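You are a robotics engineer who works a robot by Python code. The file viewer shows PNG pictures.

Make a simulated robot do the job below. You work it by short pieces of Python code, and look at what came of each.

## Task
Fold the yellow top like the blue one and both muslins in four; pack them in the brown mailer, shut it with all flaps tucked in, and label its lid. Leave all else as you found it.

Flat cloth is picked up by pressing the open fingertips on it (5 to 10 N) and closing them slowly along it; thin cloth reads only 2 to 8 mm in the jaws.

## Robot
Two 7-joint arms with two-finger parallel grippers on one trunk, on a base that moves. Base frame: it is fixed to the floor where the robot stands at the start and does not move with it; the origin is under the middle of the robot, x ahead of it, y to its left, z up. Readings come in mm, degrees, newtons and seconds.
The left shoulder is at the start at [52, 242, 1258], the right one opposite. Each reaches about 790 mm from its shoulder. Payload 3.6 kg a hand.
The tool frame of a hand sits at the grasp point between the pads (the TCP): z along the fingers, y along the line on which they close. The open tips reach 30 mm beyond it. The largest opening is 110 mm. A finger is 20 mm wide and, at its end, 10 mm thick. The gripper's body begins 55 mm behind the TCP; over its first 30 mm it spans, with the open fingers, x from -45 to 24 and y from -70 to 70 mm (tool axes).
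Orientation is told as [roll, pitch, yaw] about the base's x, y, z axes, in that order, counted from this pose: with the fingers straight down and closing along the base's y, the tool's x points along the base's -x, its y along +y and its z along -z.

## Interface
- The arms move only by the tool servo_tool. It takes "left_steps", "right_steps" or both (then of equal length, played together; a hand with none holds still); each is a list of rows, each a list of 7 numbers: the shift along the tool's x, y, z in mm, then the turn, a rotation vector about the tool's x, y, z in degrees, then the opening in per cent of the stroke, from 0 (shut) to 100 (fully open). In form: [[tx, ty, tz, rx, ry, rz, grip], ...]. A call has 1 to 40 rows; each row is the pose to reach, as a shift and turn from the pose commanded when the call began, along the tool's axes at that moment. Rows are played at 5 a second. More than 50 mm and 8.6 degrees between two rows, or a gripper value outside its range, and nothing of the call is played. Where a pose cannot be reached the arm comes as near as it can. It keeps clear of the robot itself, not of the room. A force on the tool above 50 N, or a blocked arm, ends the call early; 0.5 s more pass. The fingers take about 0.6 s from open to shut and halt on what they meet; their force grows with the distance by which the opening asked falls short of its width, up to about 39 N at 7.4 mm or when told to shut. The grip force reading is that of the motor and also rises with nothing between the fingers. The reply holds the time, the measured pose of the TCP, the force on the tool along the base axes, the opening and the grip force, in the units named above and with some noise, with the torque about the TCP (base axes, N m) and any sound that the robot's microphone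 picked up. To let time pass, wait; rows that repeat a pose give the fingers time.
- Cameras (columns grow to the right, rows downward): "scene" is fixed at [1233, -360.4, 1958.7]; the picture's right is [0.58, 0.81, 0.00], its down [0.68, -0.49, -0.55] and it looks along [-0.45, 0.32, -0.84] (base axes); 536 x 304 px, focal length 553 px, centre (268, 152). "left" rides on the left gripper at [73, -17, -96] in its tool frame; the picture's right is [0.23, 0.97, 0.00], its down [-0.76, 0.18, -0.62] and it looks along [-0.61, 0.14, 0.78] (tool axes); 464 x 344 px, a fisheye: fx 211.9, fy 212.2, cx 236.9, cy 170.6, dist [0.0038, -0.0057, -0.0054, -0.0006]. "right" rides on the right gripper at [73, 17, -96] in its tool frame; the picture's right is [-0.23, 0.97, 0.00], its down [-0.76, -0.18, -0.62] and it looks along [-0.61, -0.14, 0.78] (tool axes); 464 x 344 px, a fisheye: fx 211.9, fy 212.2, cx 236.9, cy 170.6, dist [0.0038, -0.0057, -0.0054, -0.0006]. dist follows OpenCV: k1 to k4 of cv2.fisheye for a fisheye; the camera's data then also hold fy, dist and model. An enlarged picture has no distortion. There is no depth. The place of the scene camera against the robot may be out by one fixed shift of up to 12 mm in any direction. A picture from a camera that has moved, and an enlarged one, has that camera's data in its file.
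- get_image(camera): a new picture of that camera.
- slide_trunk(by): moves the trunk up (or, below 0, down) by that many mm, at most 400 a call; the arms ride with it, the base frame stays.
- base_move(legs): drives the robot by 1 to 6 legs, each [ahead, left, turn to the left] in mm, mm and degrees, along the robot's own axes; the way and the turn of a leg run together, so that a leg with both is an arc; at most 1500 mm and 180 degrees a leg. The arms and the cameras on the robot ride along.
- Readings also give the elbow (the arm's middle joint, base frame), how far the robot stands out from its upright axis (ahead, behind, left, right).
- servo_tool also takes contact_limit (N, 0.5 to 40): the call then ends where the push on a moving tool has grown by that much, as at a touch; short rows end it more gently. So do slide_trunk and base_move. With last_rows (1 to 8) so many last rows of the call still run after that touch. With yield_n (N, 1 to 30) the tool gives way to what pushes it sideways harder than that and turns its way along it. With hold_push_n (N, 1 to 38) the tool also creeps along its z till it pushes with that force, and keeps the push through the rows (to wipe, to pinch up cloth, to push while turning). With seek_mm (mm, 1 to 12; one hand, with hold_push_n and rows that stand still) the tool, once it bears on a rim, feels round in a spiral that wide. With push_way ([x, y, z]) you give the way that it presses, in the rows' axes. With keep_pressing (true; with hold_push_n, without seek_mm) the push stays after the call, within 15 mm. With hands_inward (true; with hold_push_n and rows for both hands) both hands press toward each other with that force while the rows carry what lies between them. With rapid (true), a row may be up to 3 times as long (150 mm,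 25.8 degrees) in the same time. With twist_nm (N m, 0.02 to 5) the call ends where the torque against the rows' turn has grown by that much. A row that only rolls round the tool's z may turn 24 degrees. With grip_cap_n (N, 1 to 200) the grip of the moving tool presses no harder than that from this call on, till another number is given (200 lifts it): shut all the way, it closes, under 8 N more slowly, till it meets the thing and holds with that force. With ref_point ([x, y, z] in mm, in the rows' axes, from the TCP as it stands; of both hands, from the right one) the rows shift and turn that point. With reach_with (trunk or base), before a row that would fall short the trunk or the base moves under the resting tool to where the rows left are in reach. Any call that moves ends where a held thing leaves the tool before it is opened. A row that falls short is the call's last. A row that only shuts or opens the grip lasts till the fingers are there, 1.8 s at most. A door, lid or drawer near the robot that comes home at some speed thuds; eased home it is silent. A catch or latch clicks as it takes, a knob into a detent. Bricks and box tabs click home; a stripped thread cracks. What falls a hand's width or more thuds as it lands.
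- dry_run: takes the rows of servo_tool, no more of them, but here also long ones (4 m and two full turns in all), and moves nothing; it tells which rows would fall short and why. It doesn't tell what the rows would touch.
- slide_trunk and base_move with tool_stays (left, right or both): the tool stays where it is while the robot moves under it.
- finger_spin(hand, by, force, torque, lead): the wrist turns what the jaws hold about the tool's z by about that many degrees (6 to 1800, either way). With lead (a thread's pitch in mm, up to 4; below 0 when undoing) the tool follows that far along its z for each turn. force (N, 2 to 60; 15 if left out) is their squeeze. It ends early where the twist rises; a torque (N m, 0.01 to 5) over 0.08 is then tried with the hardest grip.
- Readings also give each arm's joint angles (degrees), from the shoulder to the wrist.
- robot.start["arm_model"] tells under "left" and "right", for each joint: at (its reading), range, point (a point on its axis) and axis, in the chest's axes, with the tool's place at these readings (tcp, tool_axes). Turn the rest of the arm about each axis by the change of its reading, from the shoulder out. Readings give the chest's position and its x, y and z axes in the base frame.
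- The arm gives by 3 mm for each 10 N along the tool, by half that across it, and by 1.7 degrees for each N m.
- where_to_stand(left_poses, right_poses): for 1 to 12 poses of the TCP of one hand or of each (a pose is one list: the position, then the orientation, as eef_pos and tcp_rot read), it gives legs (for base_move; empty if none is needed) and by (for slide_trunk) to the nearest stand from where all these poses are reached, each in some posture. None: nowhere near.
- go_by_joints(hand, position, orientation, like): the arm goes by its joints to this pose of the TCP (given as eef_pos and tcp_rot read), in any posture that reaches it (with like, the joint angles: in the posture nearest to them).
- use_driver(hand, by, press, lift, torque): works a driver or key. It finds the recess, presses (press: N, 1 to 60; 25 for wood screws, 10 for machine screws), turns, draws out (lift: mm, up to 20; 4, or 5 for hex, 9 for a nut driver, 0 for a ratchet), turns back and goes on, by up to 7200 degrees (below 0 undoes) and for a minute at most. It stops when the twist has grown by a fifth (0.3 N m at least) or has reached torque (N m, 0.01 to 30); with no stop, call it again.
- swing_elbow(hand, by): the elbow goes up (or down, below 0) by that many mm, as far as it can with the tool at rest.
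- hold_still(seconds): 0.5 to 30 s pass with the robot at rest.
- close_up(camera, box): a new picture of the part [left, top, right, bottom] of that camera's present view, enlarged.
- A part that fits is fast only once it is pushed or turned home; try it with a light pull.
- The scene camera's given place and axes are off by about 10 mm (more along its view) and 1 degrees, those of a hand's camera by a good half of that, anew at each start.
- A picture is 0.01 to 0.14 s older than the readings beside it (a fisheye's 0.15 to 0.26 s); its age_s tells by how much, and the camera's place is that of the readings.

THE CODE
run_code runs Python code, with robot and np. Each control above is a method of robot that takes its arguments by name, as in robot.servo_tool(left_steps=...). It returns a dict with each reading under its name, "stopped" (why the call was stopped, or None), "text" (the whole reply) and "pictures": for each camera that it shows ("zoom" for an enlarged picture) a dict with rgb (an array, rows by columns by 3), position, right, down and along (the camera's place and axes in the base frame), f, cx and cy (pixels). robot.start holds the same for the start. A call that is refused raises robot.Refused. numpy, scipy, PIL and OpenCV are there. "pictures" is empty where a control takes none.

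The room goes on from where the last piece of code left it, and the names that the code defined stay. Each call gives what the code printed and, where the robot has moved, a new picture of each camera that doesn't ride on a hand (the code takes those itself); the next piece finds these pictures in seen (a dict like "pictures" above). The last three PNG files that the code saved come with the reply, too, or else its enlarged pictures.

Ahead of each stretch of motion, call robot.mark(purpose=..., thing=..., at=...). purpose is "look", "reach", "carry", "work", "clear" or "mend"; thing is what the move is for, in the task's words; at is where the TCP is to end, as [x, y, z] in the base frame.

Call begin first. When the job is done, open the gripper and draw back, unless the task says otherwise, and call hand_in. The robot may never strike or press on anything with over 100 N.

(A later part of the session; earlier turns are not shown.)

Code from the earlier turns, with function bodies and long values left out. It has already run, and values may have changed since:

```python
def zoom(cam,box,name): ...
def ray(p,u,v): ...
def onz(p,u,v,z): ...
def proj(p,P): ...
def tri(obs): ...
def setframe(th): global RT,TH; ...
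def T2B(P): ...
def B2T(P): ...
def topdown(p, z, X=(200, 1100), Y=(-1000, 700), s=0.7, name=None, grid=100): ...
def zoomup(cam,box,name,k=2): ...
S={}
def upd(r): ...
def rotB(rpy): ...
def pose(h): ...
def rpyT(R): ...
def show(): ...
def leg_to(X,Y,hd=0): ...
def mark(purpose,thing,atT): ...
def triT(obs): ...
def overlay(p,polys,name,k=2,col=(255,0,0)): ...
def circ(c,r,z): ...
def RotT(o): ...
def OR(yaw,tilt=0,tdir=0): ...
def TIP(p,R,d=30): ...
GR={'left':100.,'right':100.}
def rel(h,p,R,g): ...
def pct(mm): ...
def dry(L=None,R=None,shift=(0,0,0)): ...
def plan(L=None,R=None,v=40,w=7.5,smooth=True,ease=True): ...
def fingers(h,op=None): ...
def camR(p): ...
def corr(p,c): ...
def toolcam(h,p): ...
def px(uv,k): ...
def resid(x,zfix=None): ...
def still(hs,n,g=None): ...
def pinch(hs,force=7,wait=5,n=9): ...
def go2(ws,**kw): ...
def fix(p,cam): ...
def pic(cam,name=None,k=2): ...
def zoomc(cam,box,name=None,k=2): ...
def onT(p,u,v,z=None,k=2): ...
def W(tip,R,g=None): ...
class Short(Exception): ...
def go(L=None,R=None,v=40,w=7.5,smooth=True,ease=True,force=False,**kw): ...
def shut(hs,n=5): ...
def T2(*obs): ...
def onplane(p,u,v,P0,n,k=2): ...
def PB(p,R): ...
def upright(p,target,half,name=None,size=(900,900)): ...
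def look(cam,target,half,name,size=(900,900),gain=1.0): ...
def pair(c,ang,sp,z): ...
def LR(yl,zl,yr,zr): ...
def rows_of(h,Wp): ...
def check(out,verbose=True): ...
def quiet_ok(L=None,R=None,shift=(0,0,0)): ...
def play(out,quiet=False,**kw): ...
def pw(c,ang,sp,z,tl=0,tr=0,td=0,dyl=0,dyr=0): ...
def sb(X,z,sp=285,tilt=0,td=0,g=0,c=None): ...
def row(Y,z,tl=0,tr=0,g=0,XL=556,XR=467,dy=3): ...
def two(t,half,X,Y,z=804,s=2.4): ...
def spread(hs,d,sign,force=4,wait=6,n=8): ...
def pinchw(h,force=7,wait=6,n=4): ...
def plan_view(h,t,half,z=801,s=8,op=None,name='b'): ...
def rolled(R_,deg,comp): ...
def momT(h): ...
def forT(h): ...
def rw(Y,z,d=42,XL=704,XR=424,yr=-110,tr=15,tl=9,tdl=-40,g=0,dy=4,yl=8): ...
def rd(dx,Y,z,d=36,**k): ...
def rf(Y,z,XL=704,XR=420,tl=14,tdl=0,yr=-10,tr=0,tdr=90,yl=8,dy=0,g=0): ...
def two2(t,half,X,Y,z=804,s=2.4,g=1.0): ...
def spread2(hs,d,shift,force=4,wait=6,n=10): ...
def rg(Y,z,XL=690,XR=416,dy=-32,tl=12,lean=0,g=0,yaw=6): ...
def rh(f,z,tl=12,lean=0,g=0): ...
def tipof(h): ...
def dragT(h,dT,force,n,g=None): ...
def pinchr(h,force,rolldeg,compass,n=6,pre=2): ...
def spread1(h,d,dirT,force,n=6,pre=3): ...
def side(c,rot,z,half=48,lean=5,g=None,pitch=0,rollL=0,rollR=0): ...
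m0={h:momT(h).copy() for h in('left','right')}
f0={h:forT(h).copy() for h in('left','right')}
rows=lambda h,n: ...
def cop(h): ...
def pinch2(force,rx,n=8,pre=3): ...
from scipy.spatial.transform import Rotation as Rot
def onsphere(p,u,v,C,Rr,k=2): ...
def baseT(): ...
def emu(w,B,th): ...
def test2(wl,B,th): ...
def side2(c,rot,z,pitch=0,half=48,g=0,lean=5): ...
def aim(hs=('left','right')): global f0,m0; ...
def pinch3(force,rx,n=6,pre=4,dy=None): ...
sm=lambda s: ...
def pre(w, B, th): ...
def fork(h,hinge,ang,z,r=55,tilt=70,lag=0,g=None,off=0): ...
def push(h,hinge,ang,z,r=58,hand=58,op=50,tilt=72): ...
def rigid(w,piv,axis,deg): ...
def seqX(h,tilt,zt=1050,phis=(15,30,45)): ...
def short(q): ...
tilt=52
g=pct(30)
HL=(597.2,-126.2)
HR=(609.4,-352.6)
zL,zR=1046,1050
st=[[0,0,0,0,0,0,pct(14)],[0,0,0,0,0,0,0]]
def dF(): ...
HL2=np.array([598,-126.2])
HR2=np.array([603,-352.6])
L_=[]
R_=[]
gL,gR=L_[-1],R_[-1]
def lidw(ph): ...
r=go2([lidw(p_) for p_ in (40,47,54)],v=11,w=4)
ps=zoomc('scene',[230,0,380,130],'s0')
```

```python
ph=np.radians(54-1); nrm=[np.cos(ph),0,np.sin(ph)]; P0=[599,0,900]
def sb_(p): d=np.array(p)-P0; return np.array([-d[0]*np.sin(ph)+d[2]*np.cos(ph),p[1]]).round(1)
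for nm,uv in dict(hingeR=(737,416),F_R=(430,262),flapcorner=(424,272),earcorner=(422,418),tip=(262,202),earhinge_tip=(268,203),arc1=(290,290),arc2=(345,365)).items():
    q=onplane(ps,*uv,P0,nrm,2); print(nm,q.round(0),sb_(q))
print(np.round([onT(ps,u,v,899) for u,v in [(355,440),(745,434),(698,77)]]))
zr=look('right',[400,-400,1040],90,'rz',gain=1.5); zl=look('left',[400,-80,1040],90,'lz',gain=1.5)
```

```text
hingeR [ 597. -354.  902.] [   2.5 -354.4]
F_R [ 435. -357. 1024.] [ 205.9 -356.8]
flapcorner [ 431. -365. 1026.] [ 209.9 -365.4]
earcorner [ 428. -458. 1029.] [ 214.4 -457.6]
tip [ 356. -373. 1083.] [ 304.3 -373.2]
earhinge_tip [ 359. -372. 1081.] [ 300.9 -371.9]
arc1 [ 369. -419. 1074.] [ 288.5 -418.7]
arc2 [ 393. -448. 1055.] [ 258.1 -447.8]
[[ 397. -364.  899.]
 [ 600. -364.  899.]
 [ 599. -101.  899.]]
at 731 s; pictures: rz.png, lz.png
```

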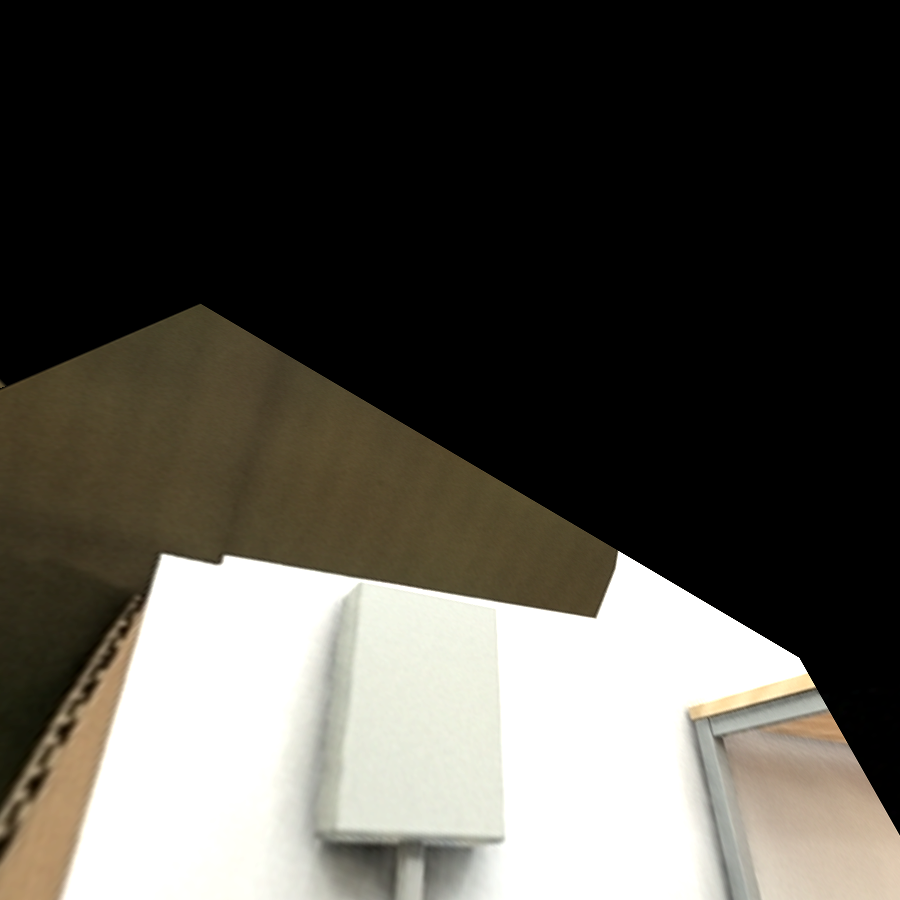

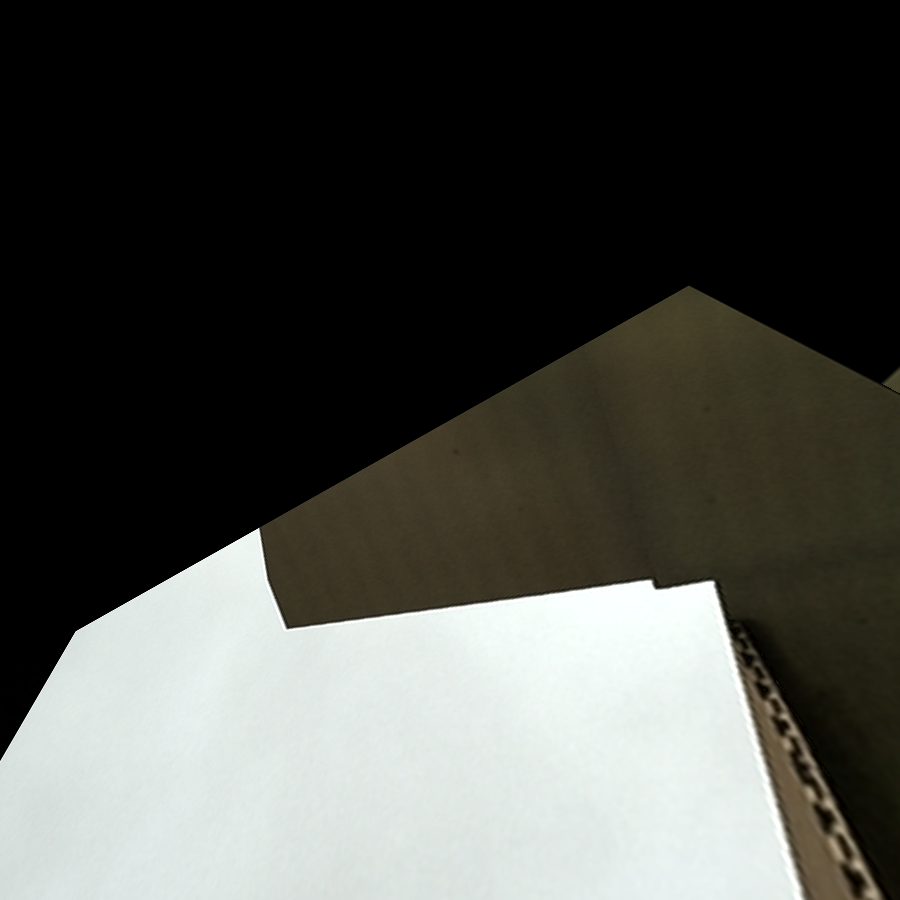

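```python
BOX={'left':dict(X=596.5,Yc=-241.5,z=896.),'right':dict(X=601.5,Yc=-237.,z=900.)}; Lp=206.
def earw(h,phi,e,th,a=55,b=31,ip=20,back=0,g=None,dy=0,dx=0,dz=0,off=0):
    s=1 if h=='left' else -1; bx=BOX[h]; ph,e_,t_,i_=np.radians([phi,e,th,ip])
    F=np.array([bx['X']+dx,bx['Yc']+dy,bx['z']+dz])+Lp*np.array([-np.sin(ph),0,np.cos(ph)])
    A=np.array([-np.cos(e_),0,np.sin(e_)]); Nin=np.array([-np.sin(e_),0,-np.cos(e_)]); Yo=np.array([0,s,0.])
    B=Yo*np.cos(t_)+Nin*np.sin(t_); Bn=-Yo*np.sin(t_)+Nin*np.cos(t_)
    zt=-A*np.cos(i_)+B*np.sin(i_); xt=-(B*np.cos(i_)+A*np.sin(i_)); yt=np.cross(zt,xt)
    return W(F+Yo*124+A*a+B*b-zt*back+Bn*off,np.column_stack([xt,yt,zt]),g)
def earseq(h):
    s=1 if h=='left' else -1
    p_,R_=pose(h); zt=RotT(R_)[:,2]
    q=[(p_-zt*50+[0,s*12,0],R_,None), earw(h,53,0,45,back=110,dz=-10,dy=s*10), earw(h,53,33,0,back=75),earw(h,53,33,0)]
    q+=[earw(h,53,33,t) for t in (45,90)]
    q+=[earw(h,70,24,90),earw(h,90,10,90),earw(h,90,-10,90),earw(h,90,-28,90)]
    return q
for Bx in (-54,-100,-150):
    res=[]
    for h in ('left','right'):
        q=earseq(h); q=[q[0]]+[emu(w,(Bx,-240),-0.4) for w in q[1:]]
        res.append(short(quiet_ok(q,None) if h=='left' else quiet_ok(None,q)))
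    print(Bx,res)
print(S['left_joint angles'],S['right_joint angles'])
```

```text
-54 ["(row 7: the arm would meet the robot's body; short by 13.0 mm and 4.0 degrees of 40", "(row 7: the arm would meet the robot's body; short by 12.0 mm and 4.0 degrees of 40"]
-100 ["(row 8: the arm would meet the robot's body; short by 23.0 mm and 10.0 degrees of 40", "(row 8: the arm would meet the robot's body; short by 23.0 mm and 10.0 degrees of 40"]
-150 ["(row 10: the arm would meet the robot's body; short by 5.0 mm and 3.0 degrees of 40", 'ok']
[39.1, 22.0, -94.4, 87.2, -34.0, -112.5, -23.7] [43.5, 22.2, -99.3, 87.8, -28.3, -116.0, -20.7]
at 731 s; pictures: scene
```

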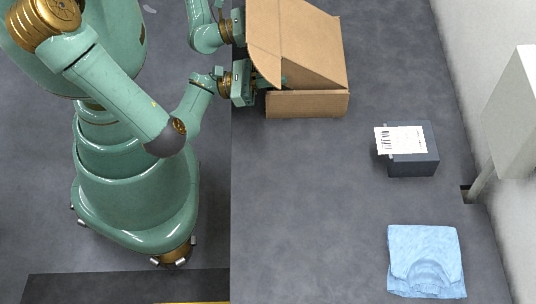

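```python
def slerpW(w0,w1,f,dp=(0,0,0),g=None):
    q0=Rot.from_matrix(w0[1]); q1=Rot.from_matrix(w1[1]); q=Rot.from_rotvec((q1*q0.inv()).as_rotvec()*f)*q0
    Rm=q.as_matrix(); t=(np.array(w0[0])+30*w0[1][:,2])*(1-f)+(np.array(w1[0])+30*w1[1][:,2])*f+np.array(dp)
    return W(t,Rm,g)
def cur(h,g=None):
    p_,R_=pose(h); return (p_,RotT(R_),g)
def earrest(h):
    q=[earw(h,53,33,0)]+[earw(h,53,33,t) for t in (45,90)]
    return q+[earw(h,70,24,90),earw(h,90,10,90),earw(h,90,-10,90),earw(h,90,-28,90)]
def dryq(h,q):
    return short(quiet_ok(q,None) if h=='left' else quiet_ok(None,q))
for Bx in (-110,-140,-170):
    for h in ('left','right'):
        c0=cur(h); s=1 if h=='left' else -1
        c1=(c0[0]+[-60,s*10,0],c0[1],None); pg=earw(h,53,33,0,back=58)
        q=[c1,slerpW(c1,pg,0.5,(-18,s*10,0)),pg]+earrest(h)
        q=[emu(w,(Bx,-240),-0.4) for w in q]
        print(Bx,h,dryq(h,q[:6]),'|',dryq(h,[q[0]]+q[5:]))
```

```text
-110 left ok | ok
-110 right ok | ok
-140 left ok | ok
-140 right ok | ok
-170 left ok | ok
-170 right ok | ok
at 731 s; pictures: scene
```

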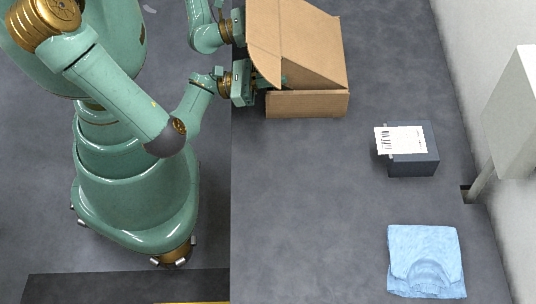

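```python
mark('reach','brown mailer left ear',[325,-112,1095])
c0=cur('left'); g=pct(26)
r=go(L=[(c0[0]+[0,3,0],c0[1],pct(12)),(c0[0]+[0,8,0],c0[1],g)],v=4)
r=robot.base_move(legs=[[-70,0,0]],tool_stays='right'); upd(r); print(r['stopped'],baseT())
c1=cur('left'); pg=earw('left',53,33,0,back=58,g=g)
r=go(L=[slerpW(c1,pg,0.5,(-18,10,0),g),pg],v=26,w=8)
pl=pic('left','l'); ps=zoomc('scene',[230,0,380,130],'s0'); zl=look('left',[385,-95,1055],70,'lz',gain=1.3)
```

```text
!! ['stops so far: 1']
left [ 412.6 -129.6  929.7] [160.8  73.5 -14.3] F [ 1.3 -0.7  0.9] open 25.5 gf 0.0
right [ 416.7 -342.4  933.4] [-161.5   73.    14.1] F [-1.   0.1  3.3] open 2.5 gf 19.6
base [ -54. -240.] -0.4 chest [ -20. -239. 1263.] stop None t 731.7
None (array([-119.83638172, -237.39774981]), -0.10000000000000142)
!! ['stops so far: 1']
left [ 317.1 -116.2 1095.3] [-58.2 -10.9 106.6] F [ 0.4 -0.4  0.8] open 25.5 gf 0.0
right [ 417.2 -341.9  932.7] [-162.5   73.2   13.4] F [-3.   1.   1.3] open 2.5 gf 19.9
base [-120. -237.] -0.1 chest [ -89. -239. 1263.] stop None t 737.3
at 737 s; pictures: scene, l.png, s0.png, lz.png
```

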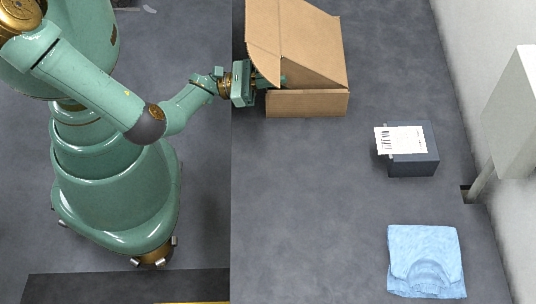

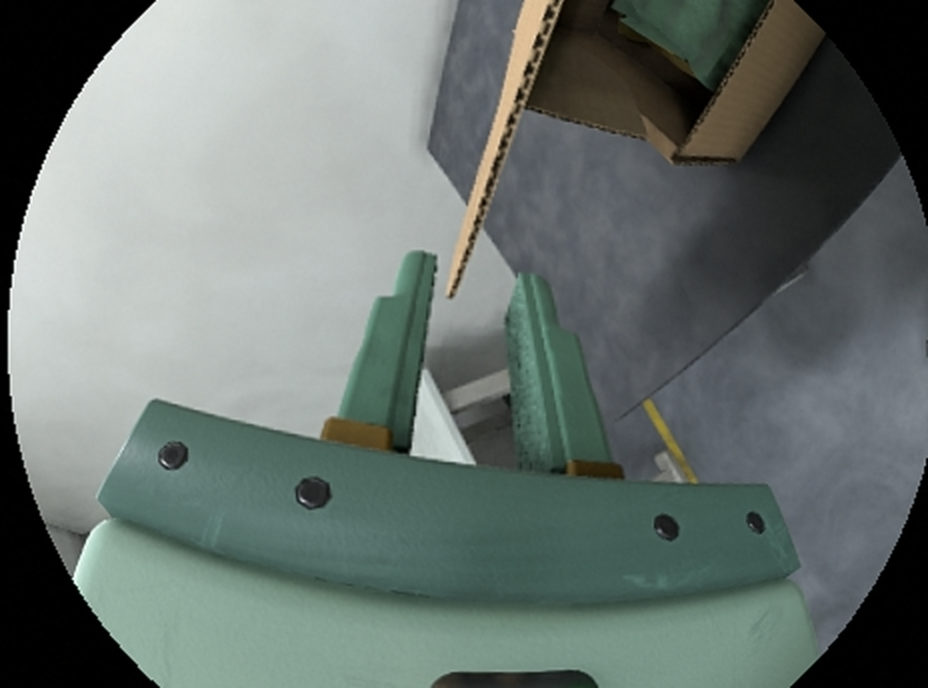

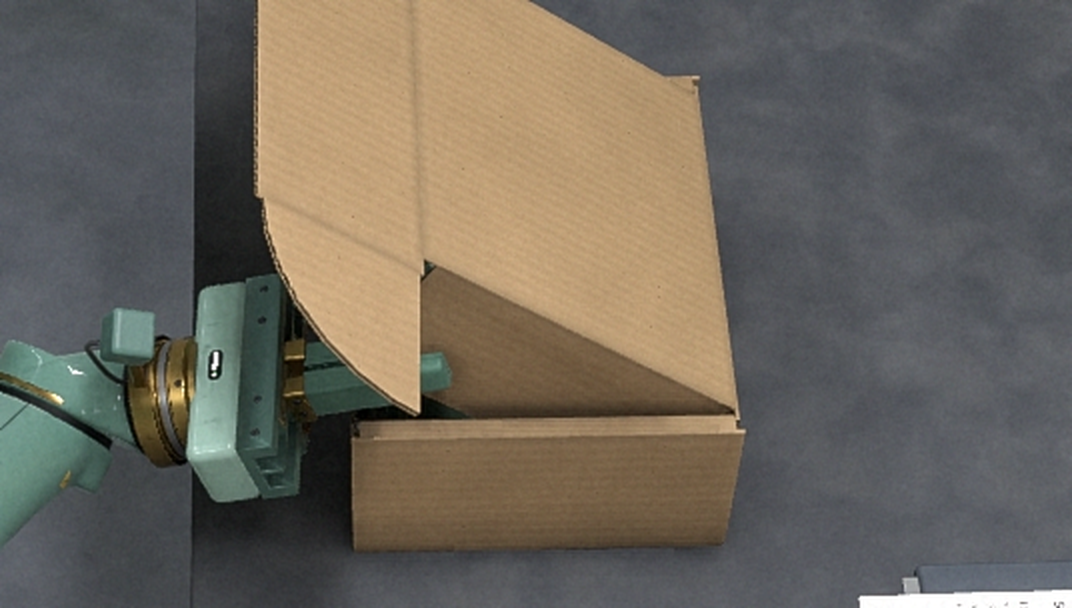

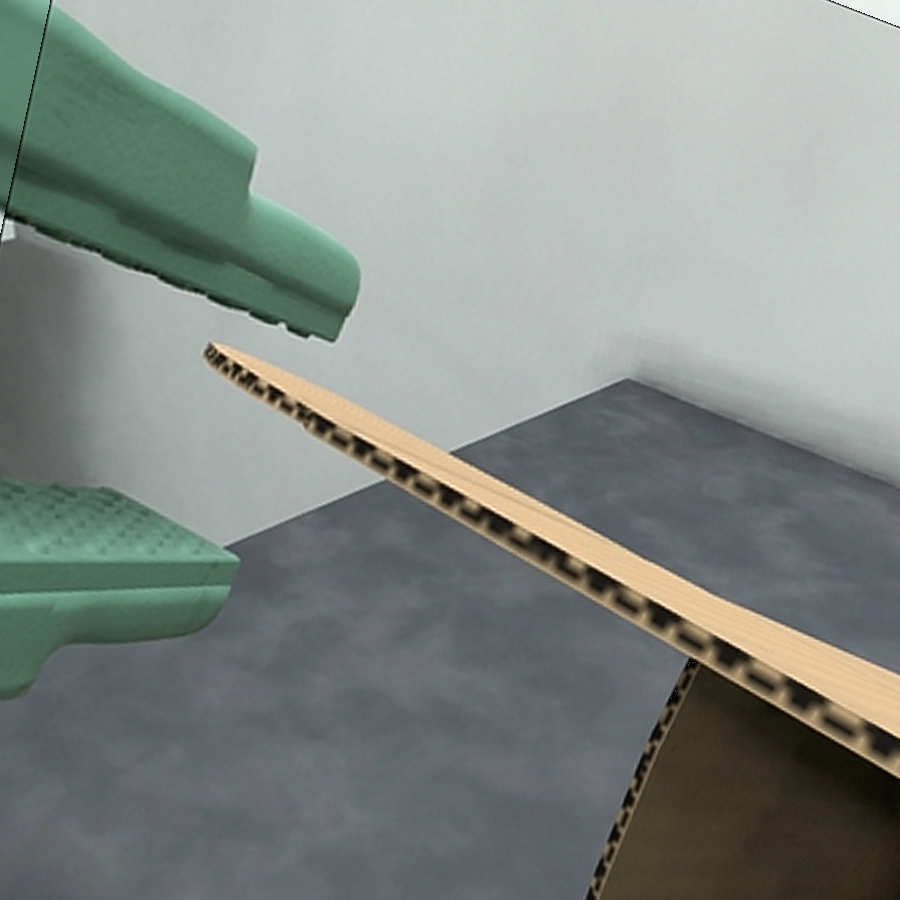

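```python
import cv2
from PIL import Image
def proj(p,PT):
    d=np.array(T2B(PT))-np.array(p['position']); z=d@np.array(p['along'])
    return (p['cx']+p['f']*(d@np.array(p['right']))/z, p['cy']+p['f']*(d@np.array(p['down']))/z)
def earpts(h,phi,e,th,dy=0,dx=0,dz=0):
    s=1 if h=='left' else -1; bx=BOX[h]; ph,e_,t_=np.radians([phi,e,th])
    Hh=np.array([bx['X']+dx,bx['Yc']+dy,bx['z']+dz]); F=Hh+Lp*np.array([-np.sin(ph),0,np.cos(ph)])
    A=np.array([-np.cos(e_),0,np.sin(e_)]); Nin=np.array([-np.sin(e_),0,-np.cos(e_)]); Yo=np.array([0,s,0.])
    B=Yo*np.cos(t_)+Nin*np.sin(t_); O=F+Yo*124
    ear=[O+A*3]+[O+A*(3+89*np.cos(t))+B*90*np.sin(t) for t in np.radians(np.arange(0,91,15))]+[O+A*3]
    flap=[F+Yo*30,O,O+A*95,F+Yo*30+A*95]; lid=[F+Yo*115.5,Hh+Yo*115.5]
    return [ear,flap,lid]
def over(p,polys,name):
    im=np.ascontiguousarray(p['rgb']).copy()
    for k,pl_ in enumerate(polys):
        pts=np.array([proj(p,q) for q in pl_]).round().astype(np.int32)
        cv2.polylines(im,[pts],False,[(255,0,0),(0,0,255),(255,255,0),(255,0,255),(0,255,255)][k%5],1)
    Image.fromarray(im).save(name+'.png')
over(zl,earpts('left',53,33,0),'ov')
zl2=look('left',[400,-120,880],70,'lz2',gain=2.0)
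bx=BOX['left']
over(zl2,[[[394,-111.5,896],[394,-111.5,799]],[[394,-111.5,896],[590,-111.5,896]],[[394,-124,896],[590,-124,896]],[[394,-124,896],[394,-200,896]]],'ov2')
```

```text
Traceback (most recent call last):
  File "code296", line 21, in <module>
    zl2=look('left',[400,-120,880],70,'lz2',gain=2.0)
  File "code65", line 22, in look
    q=upright(z,target,half,None,size); q0=upright(p,target,half,None,size)
  File "code65", line 10, in upright
    uv=proj(p,o+D*100).astype(np.float32)
       ^^^^^^^^^^^^^^^^^^^^^^
AttributeError: 'tuple' object has no attribute 'astype'
at 737 s; pictures: ov.png
```

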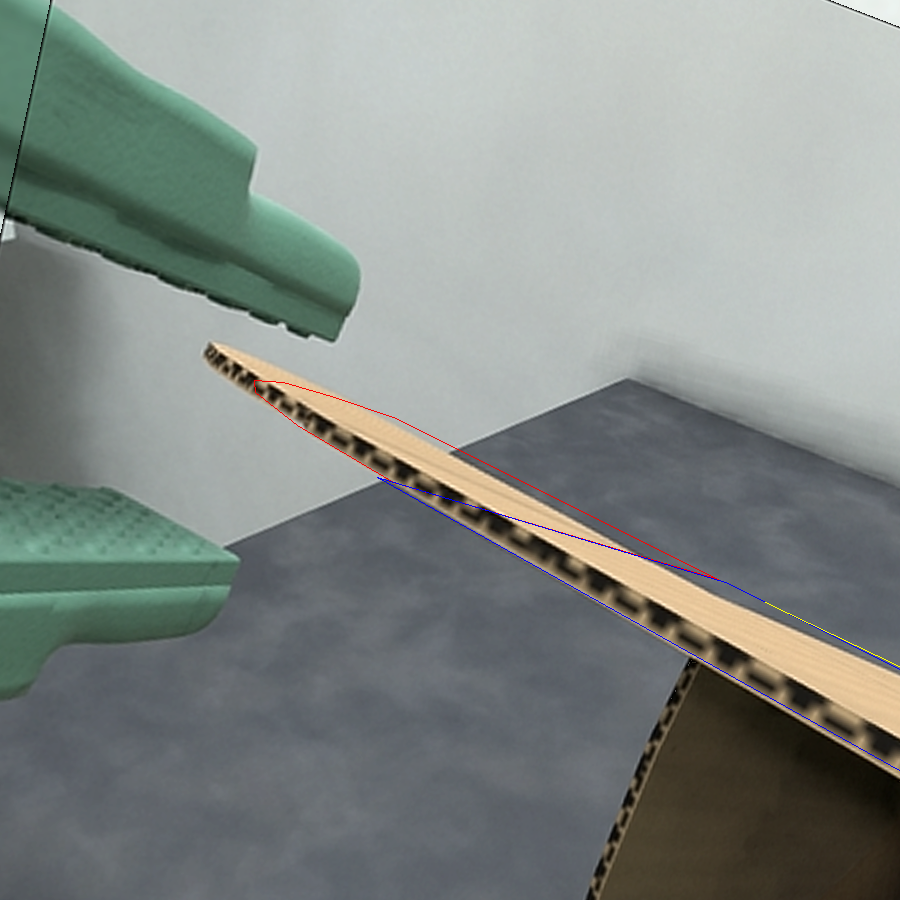

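```python
def proj(p,P):
    d=np.asarray(P,float)-np.array(p['position'],float)
    x=d@np.array(p['right']); y=d@np.array(p['down']); z=d@np.array(p['along'])
    if p.get('dist') is not None and 'fish' in str(p.get('model','fisheye')):
        r=np.hypot(x,y)+1e-12; t=np.arctan2(r,z); k=p['dist']
        td=t*(1+k[0]*t**2+k[1]*t**4+k[2]*t**6+k[3]*t**8)
        u=p['cx']+p['f']*td*x/r; v=p['cy']+p.get('fy',p['f'])*td*y/r
    else:
        zz=np.where(z>1e-6,z,1e-6); u=p['cx']+p['f']*x/zz; v=p['cy']+p['f']*y/zz
    return np.stack([u,v],-1)
def prT(p,PT): return proj(p,T2B(PT))
def over(p,polys,name):
    im=np.ascontiguousarray(p['rgb']).copy()
    for k,pl_ in enumerate(polys):
        pts=np.array([prT(p,q) for q in pl_]).round().astype(np.int32)
        cv2.polylines(im,[pts],False,[(255,0,0),(0,0,255),(255,255,0),(255,0,255),(0,255,255)][k%5],1)
    Image.fromarray(im).save(name+'.png')
print({k:(v if k!='rgb' else 0) for k,v in pl.items()})
print(prT(pl,onT(pl,600,200,850))*2)
zl2=look('left',[400,-120,880],70,'lz2',gain=2.0)
over(zl2,[[[394,-111.5,896],[394,-111.5,799]],[[394,-111.5,896],[590,-111.5,896]],[[394,-124,896],[590,-124,896]],[[394,-124,896],[394,-200,896]]],'ov2')
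```

```text
{'position': array([ 331.02997011,  109.6083856 , 1139.66059587]), 'right': array([-0.08911234, -0.50490373, -0.85860958]), 'down': array([-0.86142706, -0.39365434,  0.32094901]), 'along': array([-0.49995333,  0.76817468, -0.39993031]), 'f': 211.9, 'cx': 236.9, 'cy': 170.6, 'fy': 212.2, 'dist': array([ 0.0038, -0.0057, -0.0054, -0.0006]), 'model': 'fisheye', 'age_s': 0.195, 'rgb': 0, 'cam': 'left', 'hand': {'left': ((array([ 317.11763329, -116.24330801, 1095.3       ]), array([[ 0.28053418, -0.55090685,  0.78600395],
       [-0.9410332 ,  0.00346768,  0.33829645],
       [-0.18909544, -0.83455953, -0.51744883]])), 25.5), 'right': ((array([ 417.1870857 , -341.85657157,  932.7       ]), array([[-0.28116316, -0.05901257,  0.95784383],
       [-0.06698251, -0.99446647, -0.08093077],
       [ 0.9573195 , -0.08691354,  0.27565452]])), 2.5)}}
[599.54845086 199.51753347]
at 737 s; pictures: lz2.png, ov2.png
```

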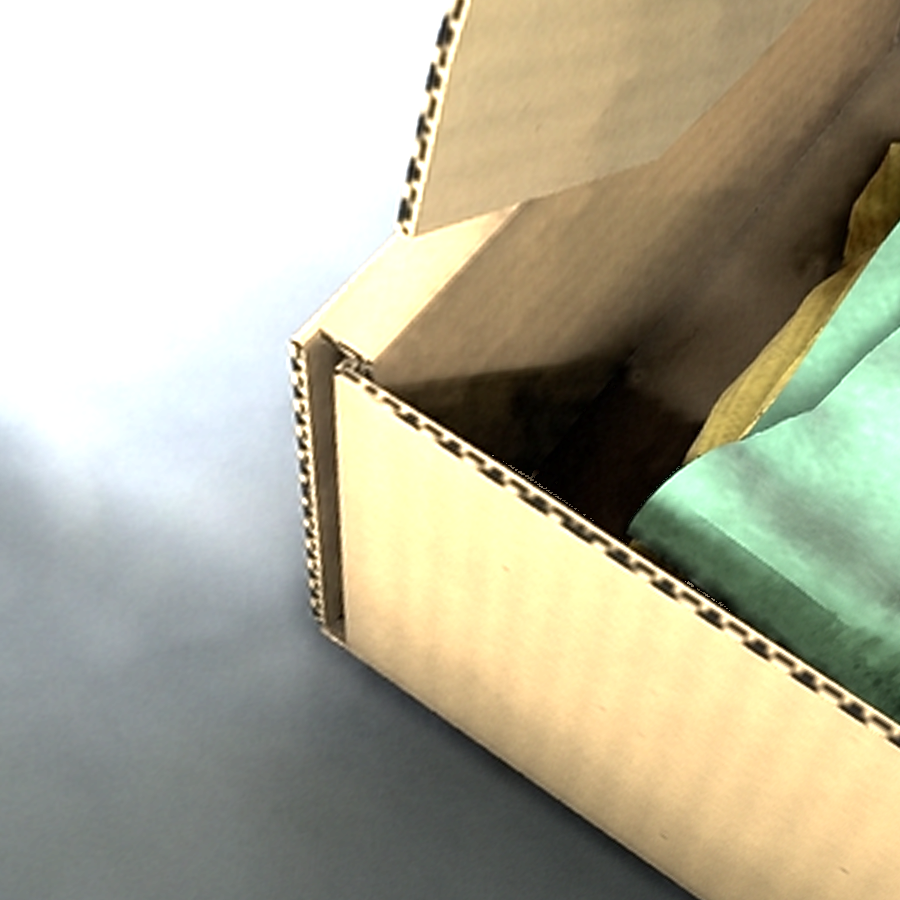

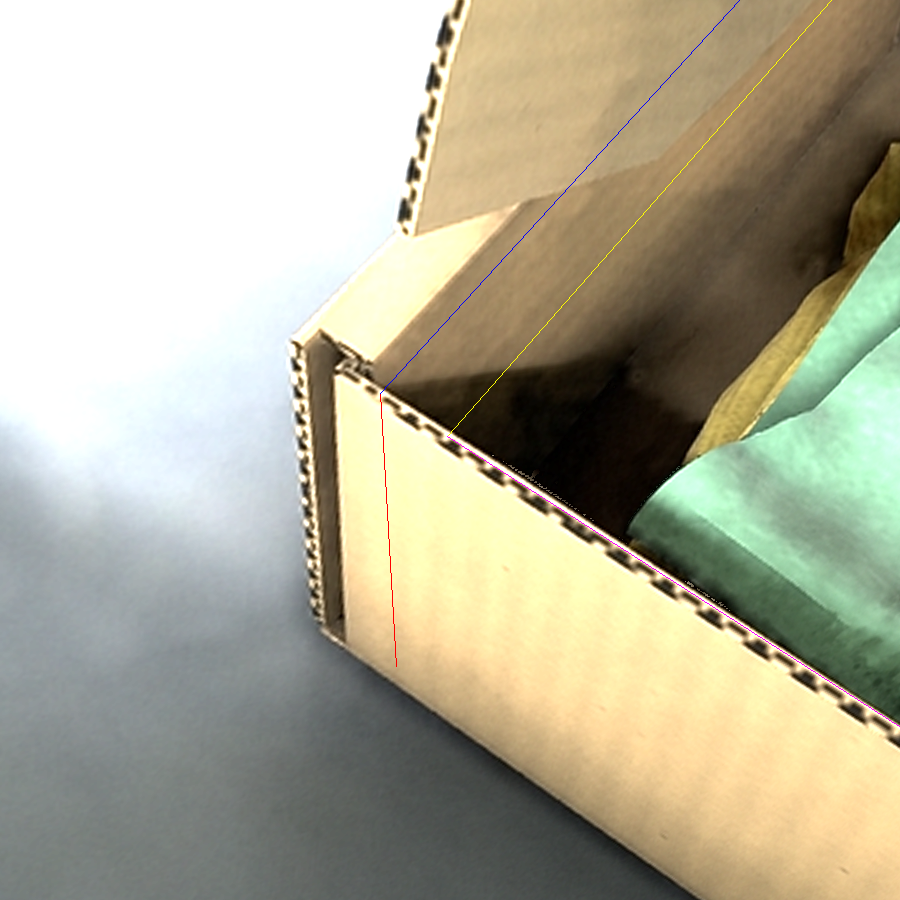

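```python
from scipy.optimize import least_squares
def model(h,x):
    dx,dy,dz,phi,e=x; s=1 if h=='left' else -1; bx=BOX[h]; ph=np.radians(phi)
    ear,flap,lid=earpts(h,phi,e,0,dy,dx,dz)
    Hh=np.array([bx['X']+dx,bx['Yc']+dy,bx['z']+dz]); Sd=np.array([-np.sin(ph),0,np.cos(ph)]); Nn=np.array([-np.cos(ph),0,-np.sin(ph)]); Yo=np.array([0,s,0.])
    return dict(tip=flap[2],O=flap[1],ear=ear,dust=Hh+Sd*175+Nn*87+Yo*115.5,top=Hh+[-205,s*130.5,0],bot=Hh+[-205,s*130.5,-97])
def res(x):
    m=model('left',x); E=np.array([prT(zl,q) for q in m['ear']]); sil=E[E[:,0].argmin()]
    return np.concatenate([prT(zl,m['tip'])-[305,424],(prT(zl,m['O'])-[645,562])*0.3,(sil-[207,352])*0.7,prT(zl2,m['dust'])-[406,235],prT(zl2,m['top'])-[290,343],prT(zl2,m['bot'])-[320,632]])
f_=least_squares(res,[0,8,0,53,33]); print(f_.x.round(1),res(f_.x).round(0))
dx,dy,dz,phi,e=f_.x
tp,Rt=tipof('left'),RotT(pose('left')[1]); o=S['left_opening']/2
fing=[[tp+Rt@[x_,s_*o,z_] for x_,z_ in [(10,-30),(10,0),(-10,0),(-10,-30)]] for s_ in (1,-1)]
over(zl,earpts('left',phi,e,0,dy,dx,dz)+fing,'ov')
```

```text
[ 0.2 15.4  0.6 55.3 38.8] [ 0. -4. -2.  7. -4.  6.  4. -3. -3.  5.  3. -4.]
at 737 s; pictures: ov.png
```

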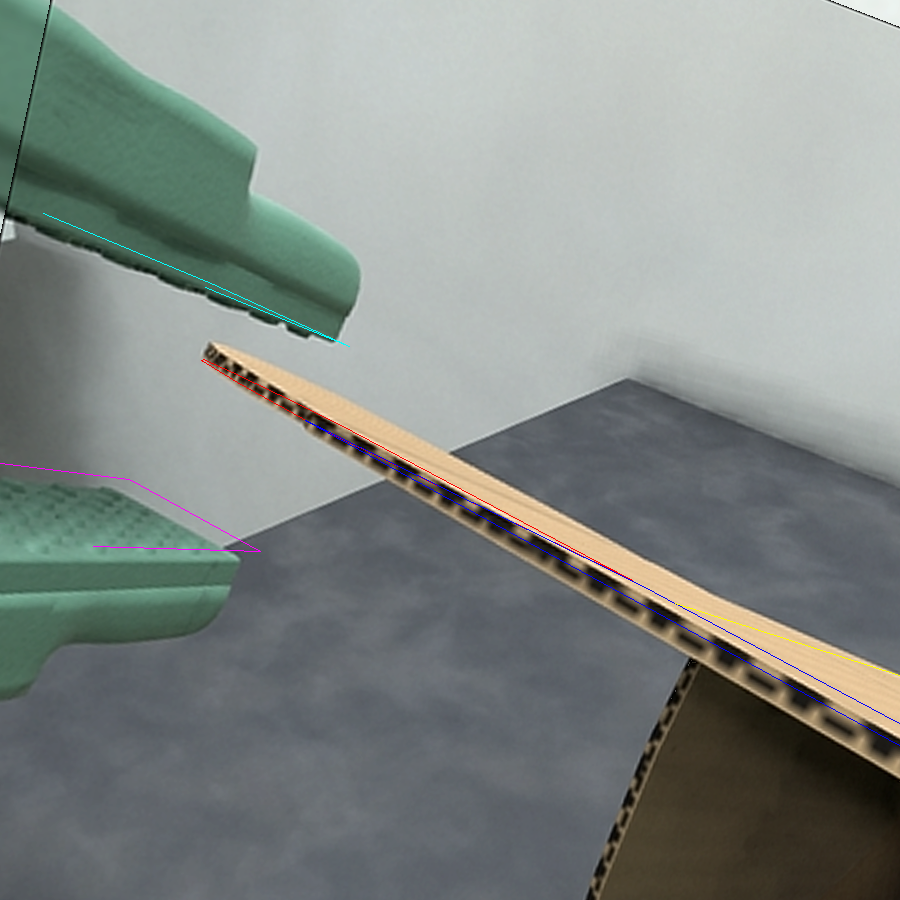

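```python
zl_a,zl2_a=zl,zl2
r=go(L=[earw('left',54.8,37,0,back=38,g=g,dy=13),earw('left',54.8,37,0,back=4,g=g,dy=13)],v=[12,10])
zl=look('left',[385,-95,1050],55,'lz',gain=1.3); zl2=look('left',[400,-105,880],70,'lz2',gain=1.3)
tp,Rt=tipof('left'),RotT(pose('left')[1]); o=S['left_opening']/2
fing=[[tp+Rt@[x_,s_*o,z_] for x_,z_ in [(10,-30),(10,0),(-10,0),(-10,-30)]] for s_ in (1,-1)]
over(zl,earpts('left',phi,e,0,dy,dx,dz)+fing,'ov')
m=model('left',f_.x); over(zl2,[[m['top'],m['bot']],[m['top'],m['top']+[100,0,0]],[m['dust'],m['dust']+[0,3,0]]],'ov2')
```

```text
!! ['stops so far: 1']
left [ 358.4  -86.  1067.5] [-55.  -11.7 106.4] F [ 0.8 -0.1  0.8] open 25.5 gf 0.1
right [ 417.2 -341.9  932.7] [-162.4   73.2   13.4] F [-2.8  1.5  1.6] open 2.5 gf 20.0
base [-120. -237.] -0.1 chest [ -89. -239. 1263.] stop None t 738.9
at 739 s; pictures: scene, lz2.png, ov.png, ov2.png
```

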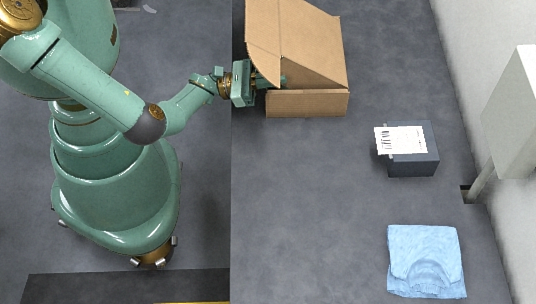

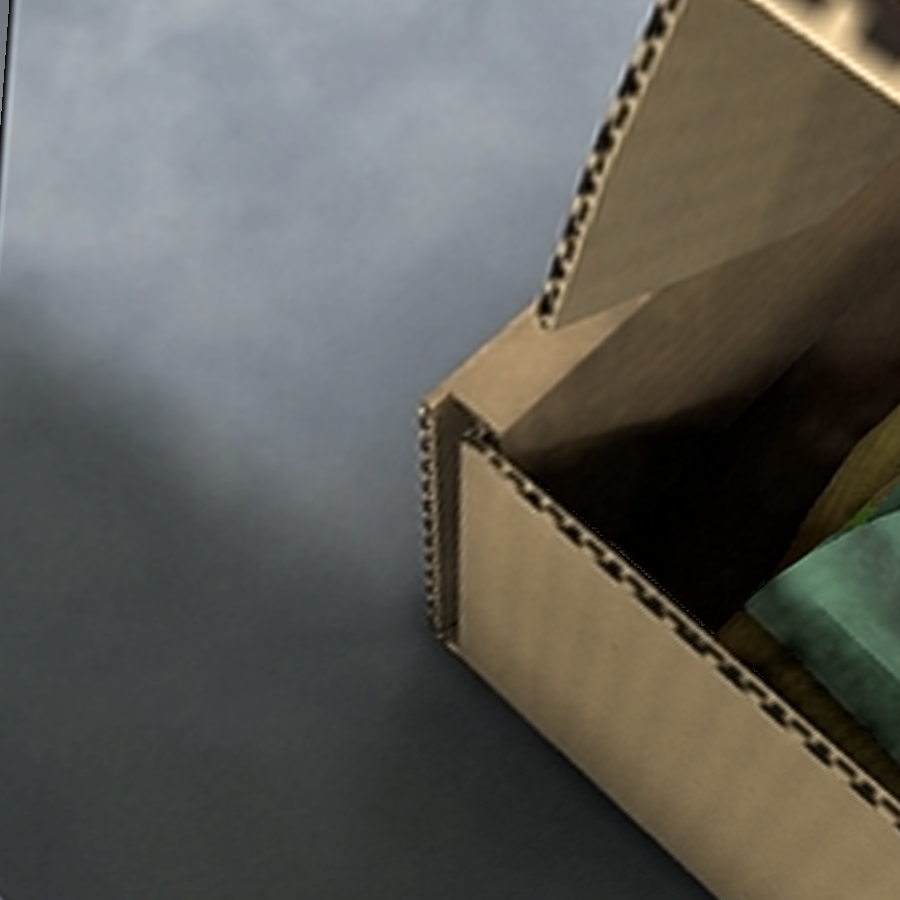

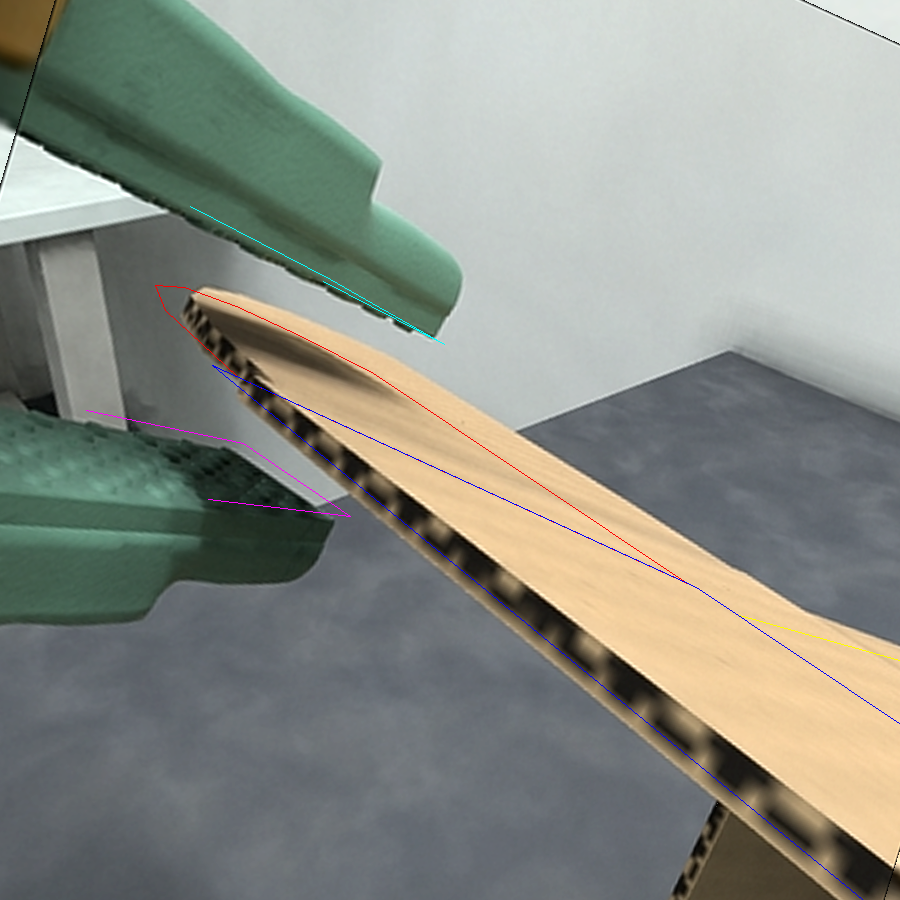

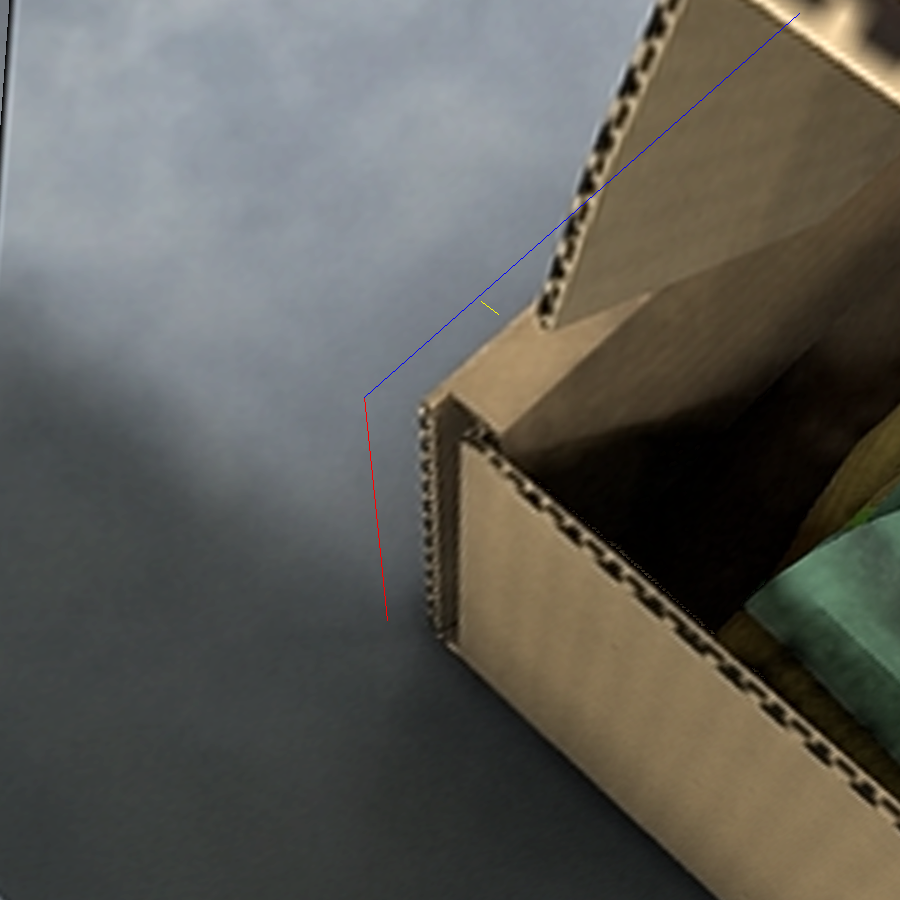

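```python
print('top',T2((zl2_a,290,343,1),(zl2,420,405,1)),'bot',T2((zl2_a,320,632,1),(zl2,430,637,1)),'dust',T2((zl2_a,406,235,1),(zl2,545,327,1)))
print('single',onT(zl2_a,290,343,896,1),onT(zl2,420,405,896,1),onT(zl2_a,320,632,799,1),onT(zl2,430,637,799,1))
print('tip',T2((zl_a,305,424,1),(zl,242,392,1)))
print(B2T(zl2_a['position']),B2T(zl2['position']),B2T(zl_a['position']),B2T(zl['position']))
zl3=look('left',[400,-105,880],70,'lz3',gain=1.3)
pl=pic('left','l'); print(B2T(pl['position']),onT(pl,600,200,850)); over(pl,[[m['top'],m['bot']],[m['top'],m['top']+[100,0,0]]],'ov2')
Image.open('ov2.png').resize((928,688),Image.BICUBIC).save('ov2.png')
```

```text
top (array([ 391.6, -102. ,  903.9]), array([3.9, 3.9])) bot (array([ 387.8, -105.3,  817.6]), array([4.7, 4.7])) dust (array([ 400.5, -116.5,  932.2]), array([3.4, 3.4]))
single [392.9 -95.1 896. ] [ 396.7 -102.1  896. ] [390.8 -95.5 799. ] [ 395.3 -104.1  799. ]
tip (array([ 359.9,  -92.7, 1065.9]), array([1.1, 1.1]))
[ 275.97908005 -213.14405147 1139.66059587] [ 320.75009106 -183.06134163 1114.36086236] [ 275.97908005 -213.14405147 1139.66059587] [ 320.75009106 -183.06134163 1114.36086236]
[ 320.75009106 -183.06134163 1114.36086236] [466.   12.2 850. ]
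at 739 s; pictures: lz3.png, l.png, ov2.png
```

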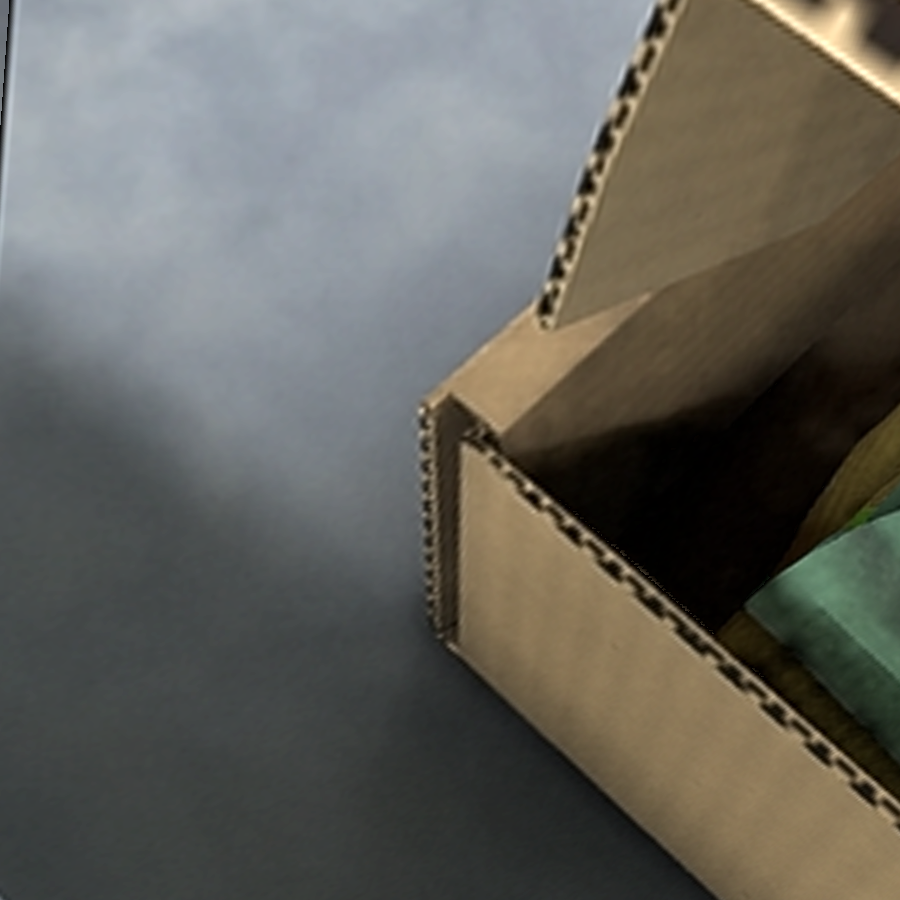

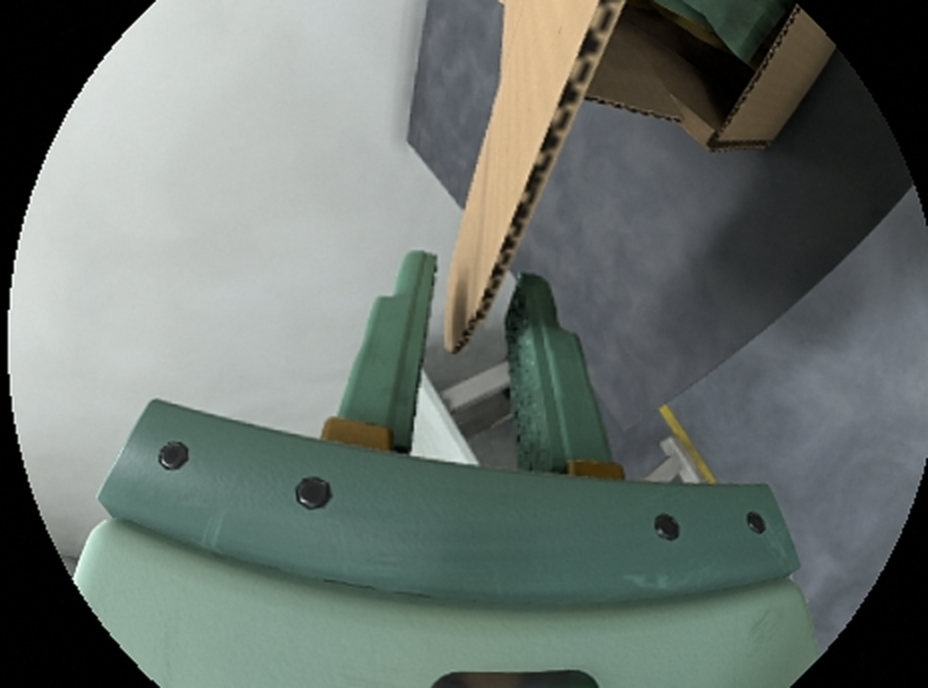

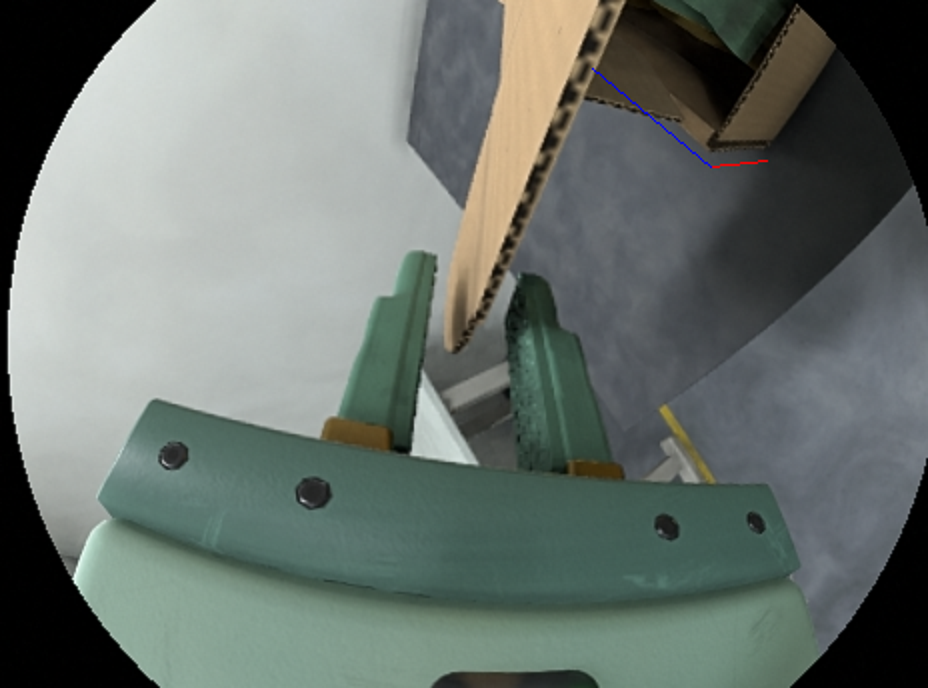

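```python
def res(x):
    m=model('left',x); E=np.array([prT(zl,q) for q in m['ear']]); sil=E[E[:,0].argmin()]
    return np.concatenate([prT(zl,m['tip'])-[242,390],(prT(zl,m['O'])-[748,588])*0.3,(sil-[186,303])*0.5,prT(zl2,m['dust'])-[545,327],prT(zl2,m['top'])-[420,405],prT(zl2,m['bot'])-[430,637]])
f_=least_squares(res,[0,8,0,53,33]); print(f_.x.round(1),res(f_.x).round(0))
dx,dy,dz,phi,e=f_.x
over(zl,earpts('left',phi,e,0,dy,dx,dz)+fing,'ov')
w=earw('left',phi,e,0,dy=dy,dx=dx,dz=dz); c0=cur('left'); print(c0[1].T@(w[0]-c0[0]))
```

```text
[ 2.5  7.4  5.5 55.7 36.7] [ 2.  2. -1.  1. -5. -4. 10.  2. -7.  2. -7. -6.]
[ 4.20218208 -1.89109401  1.77799547]
at 739 s; pictures: ov.png
```

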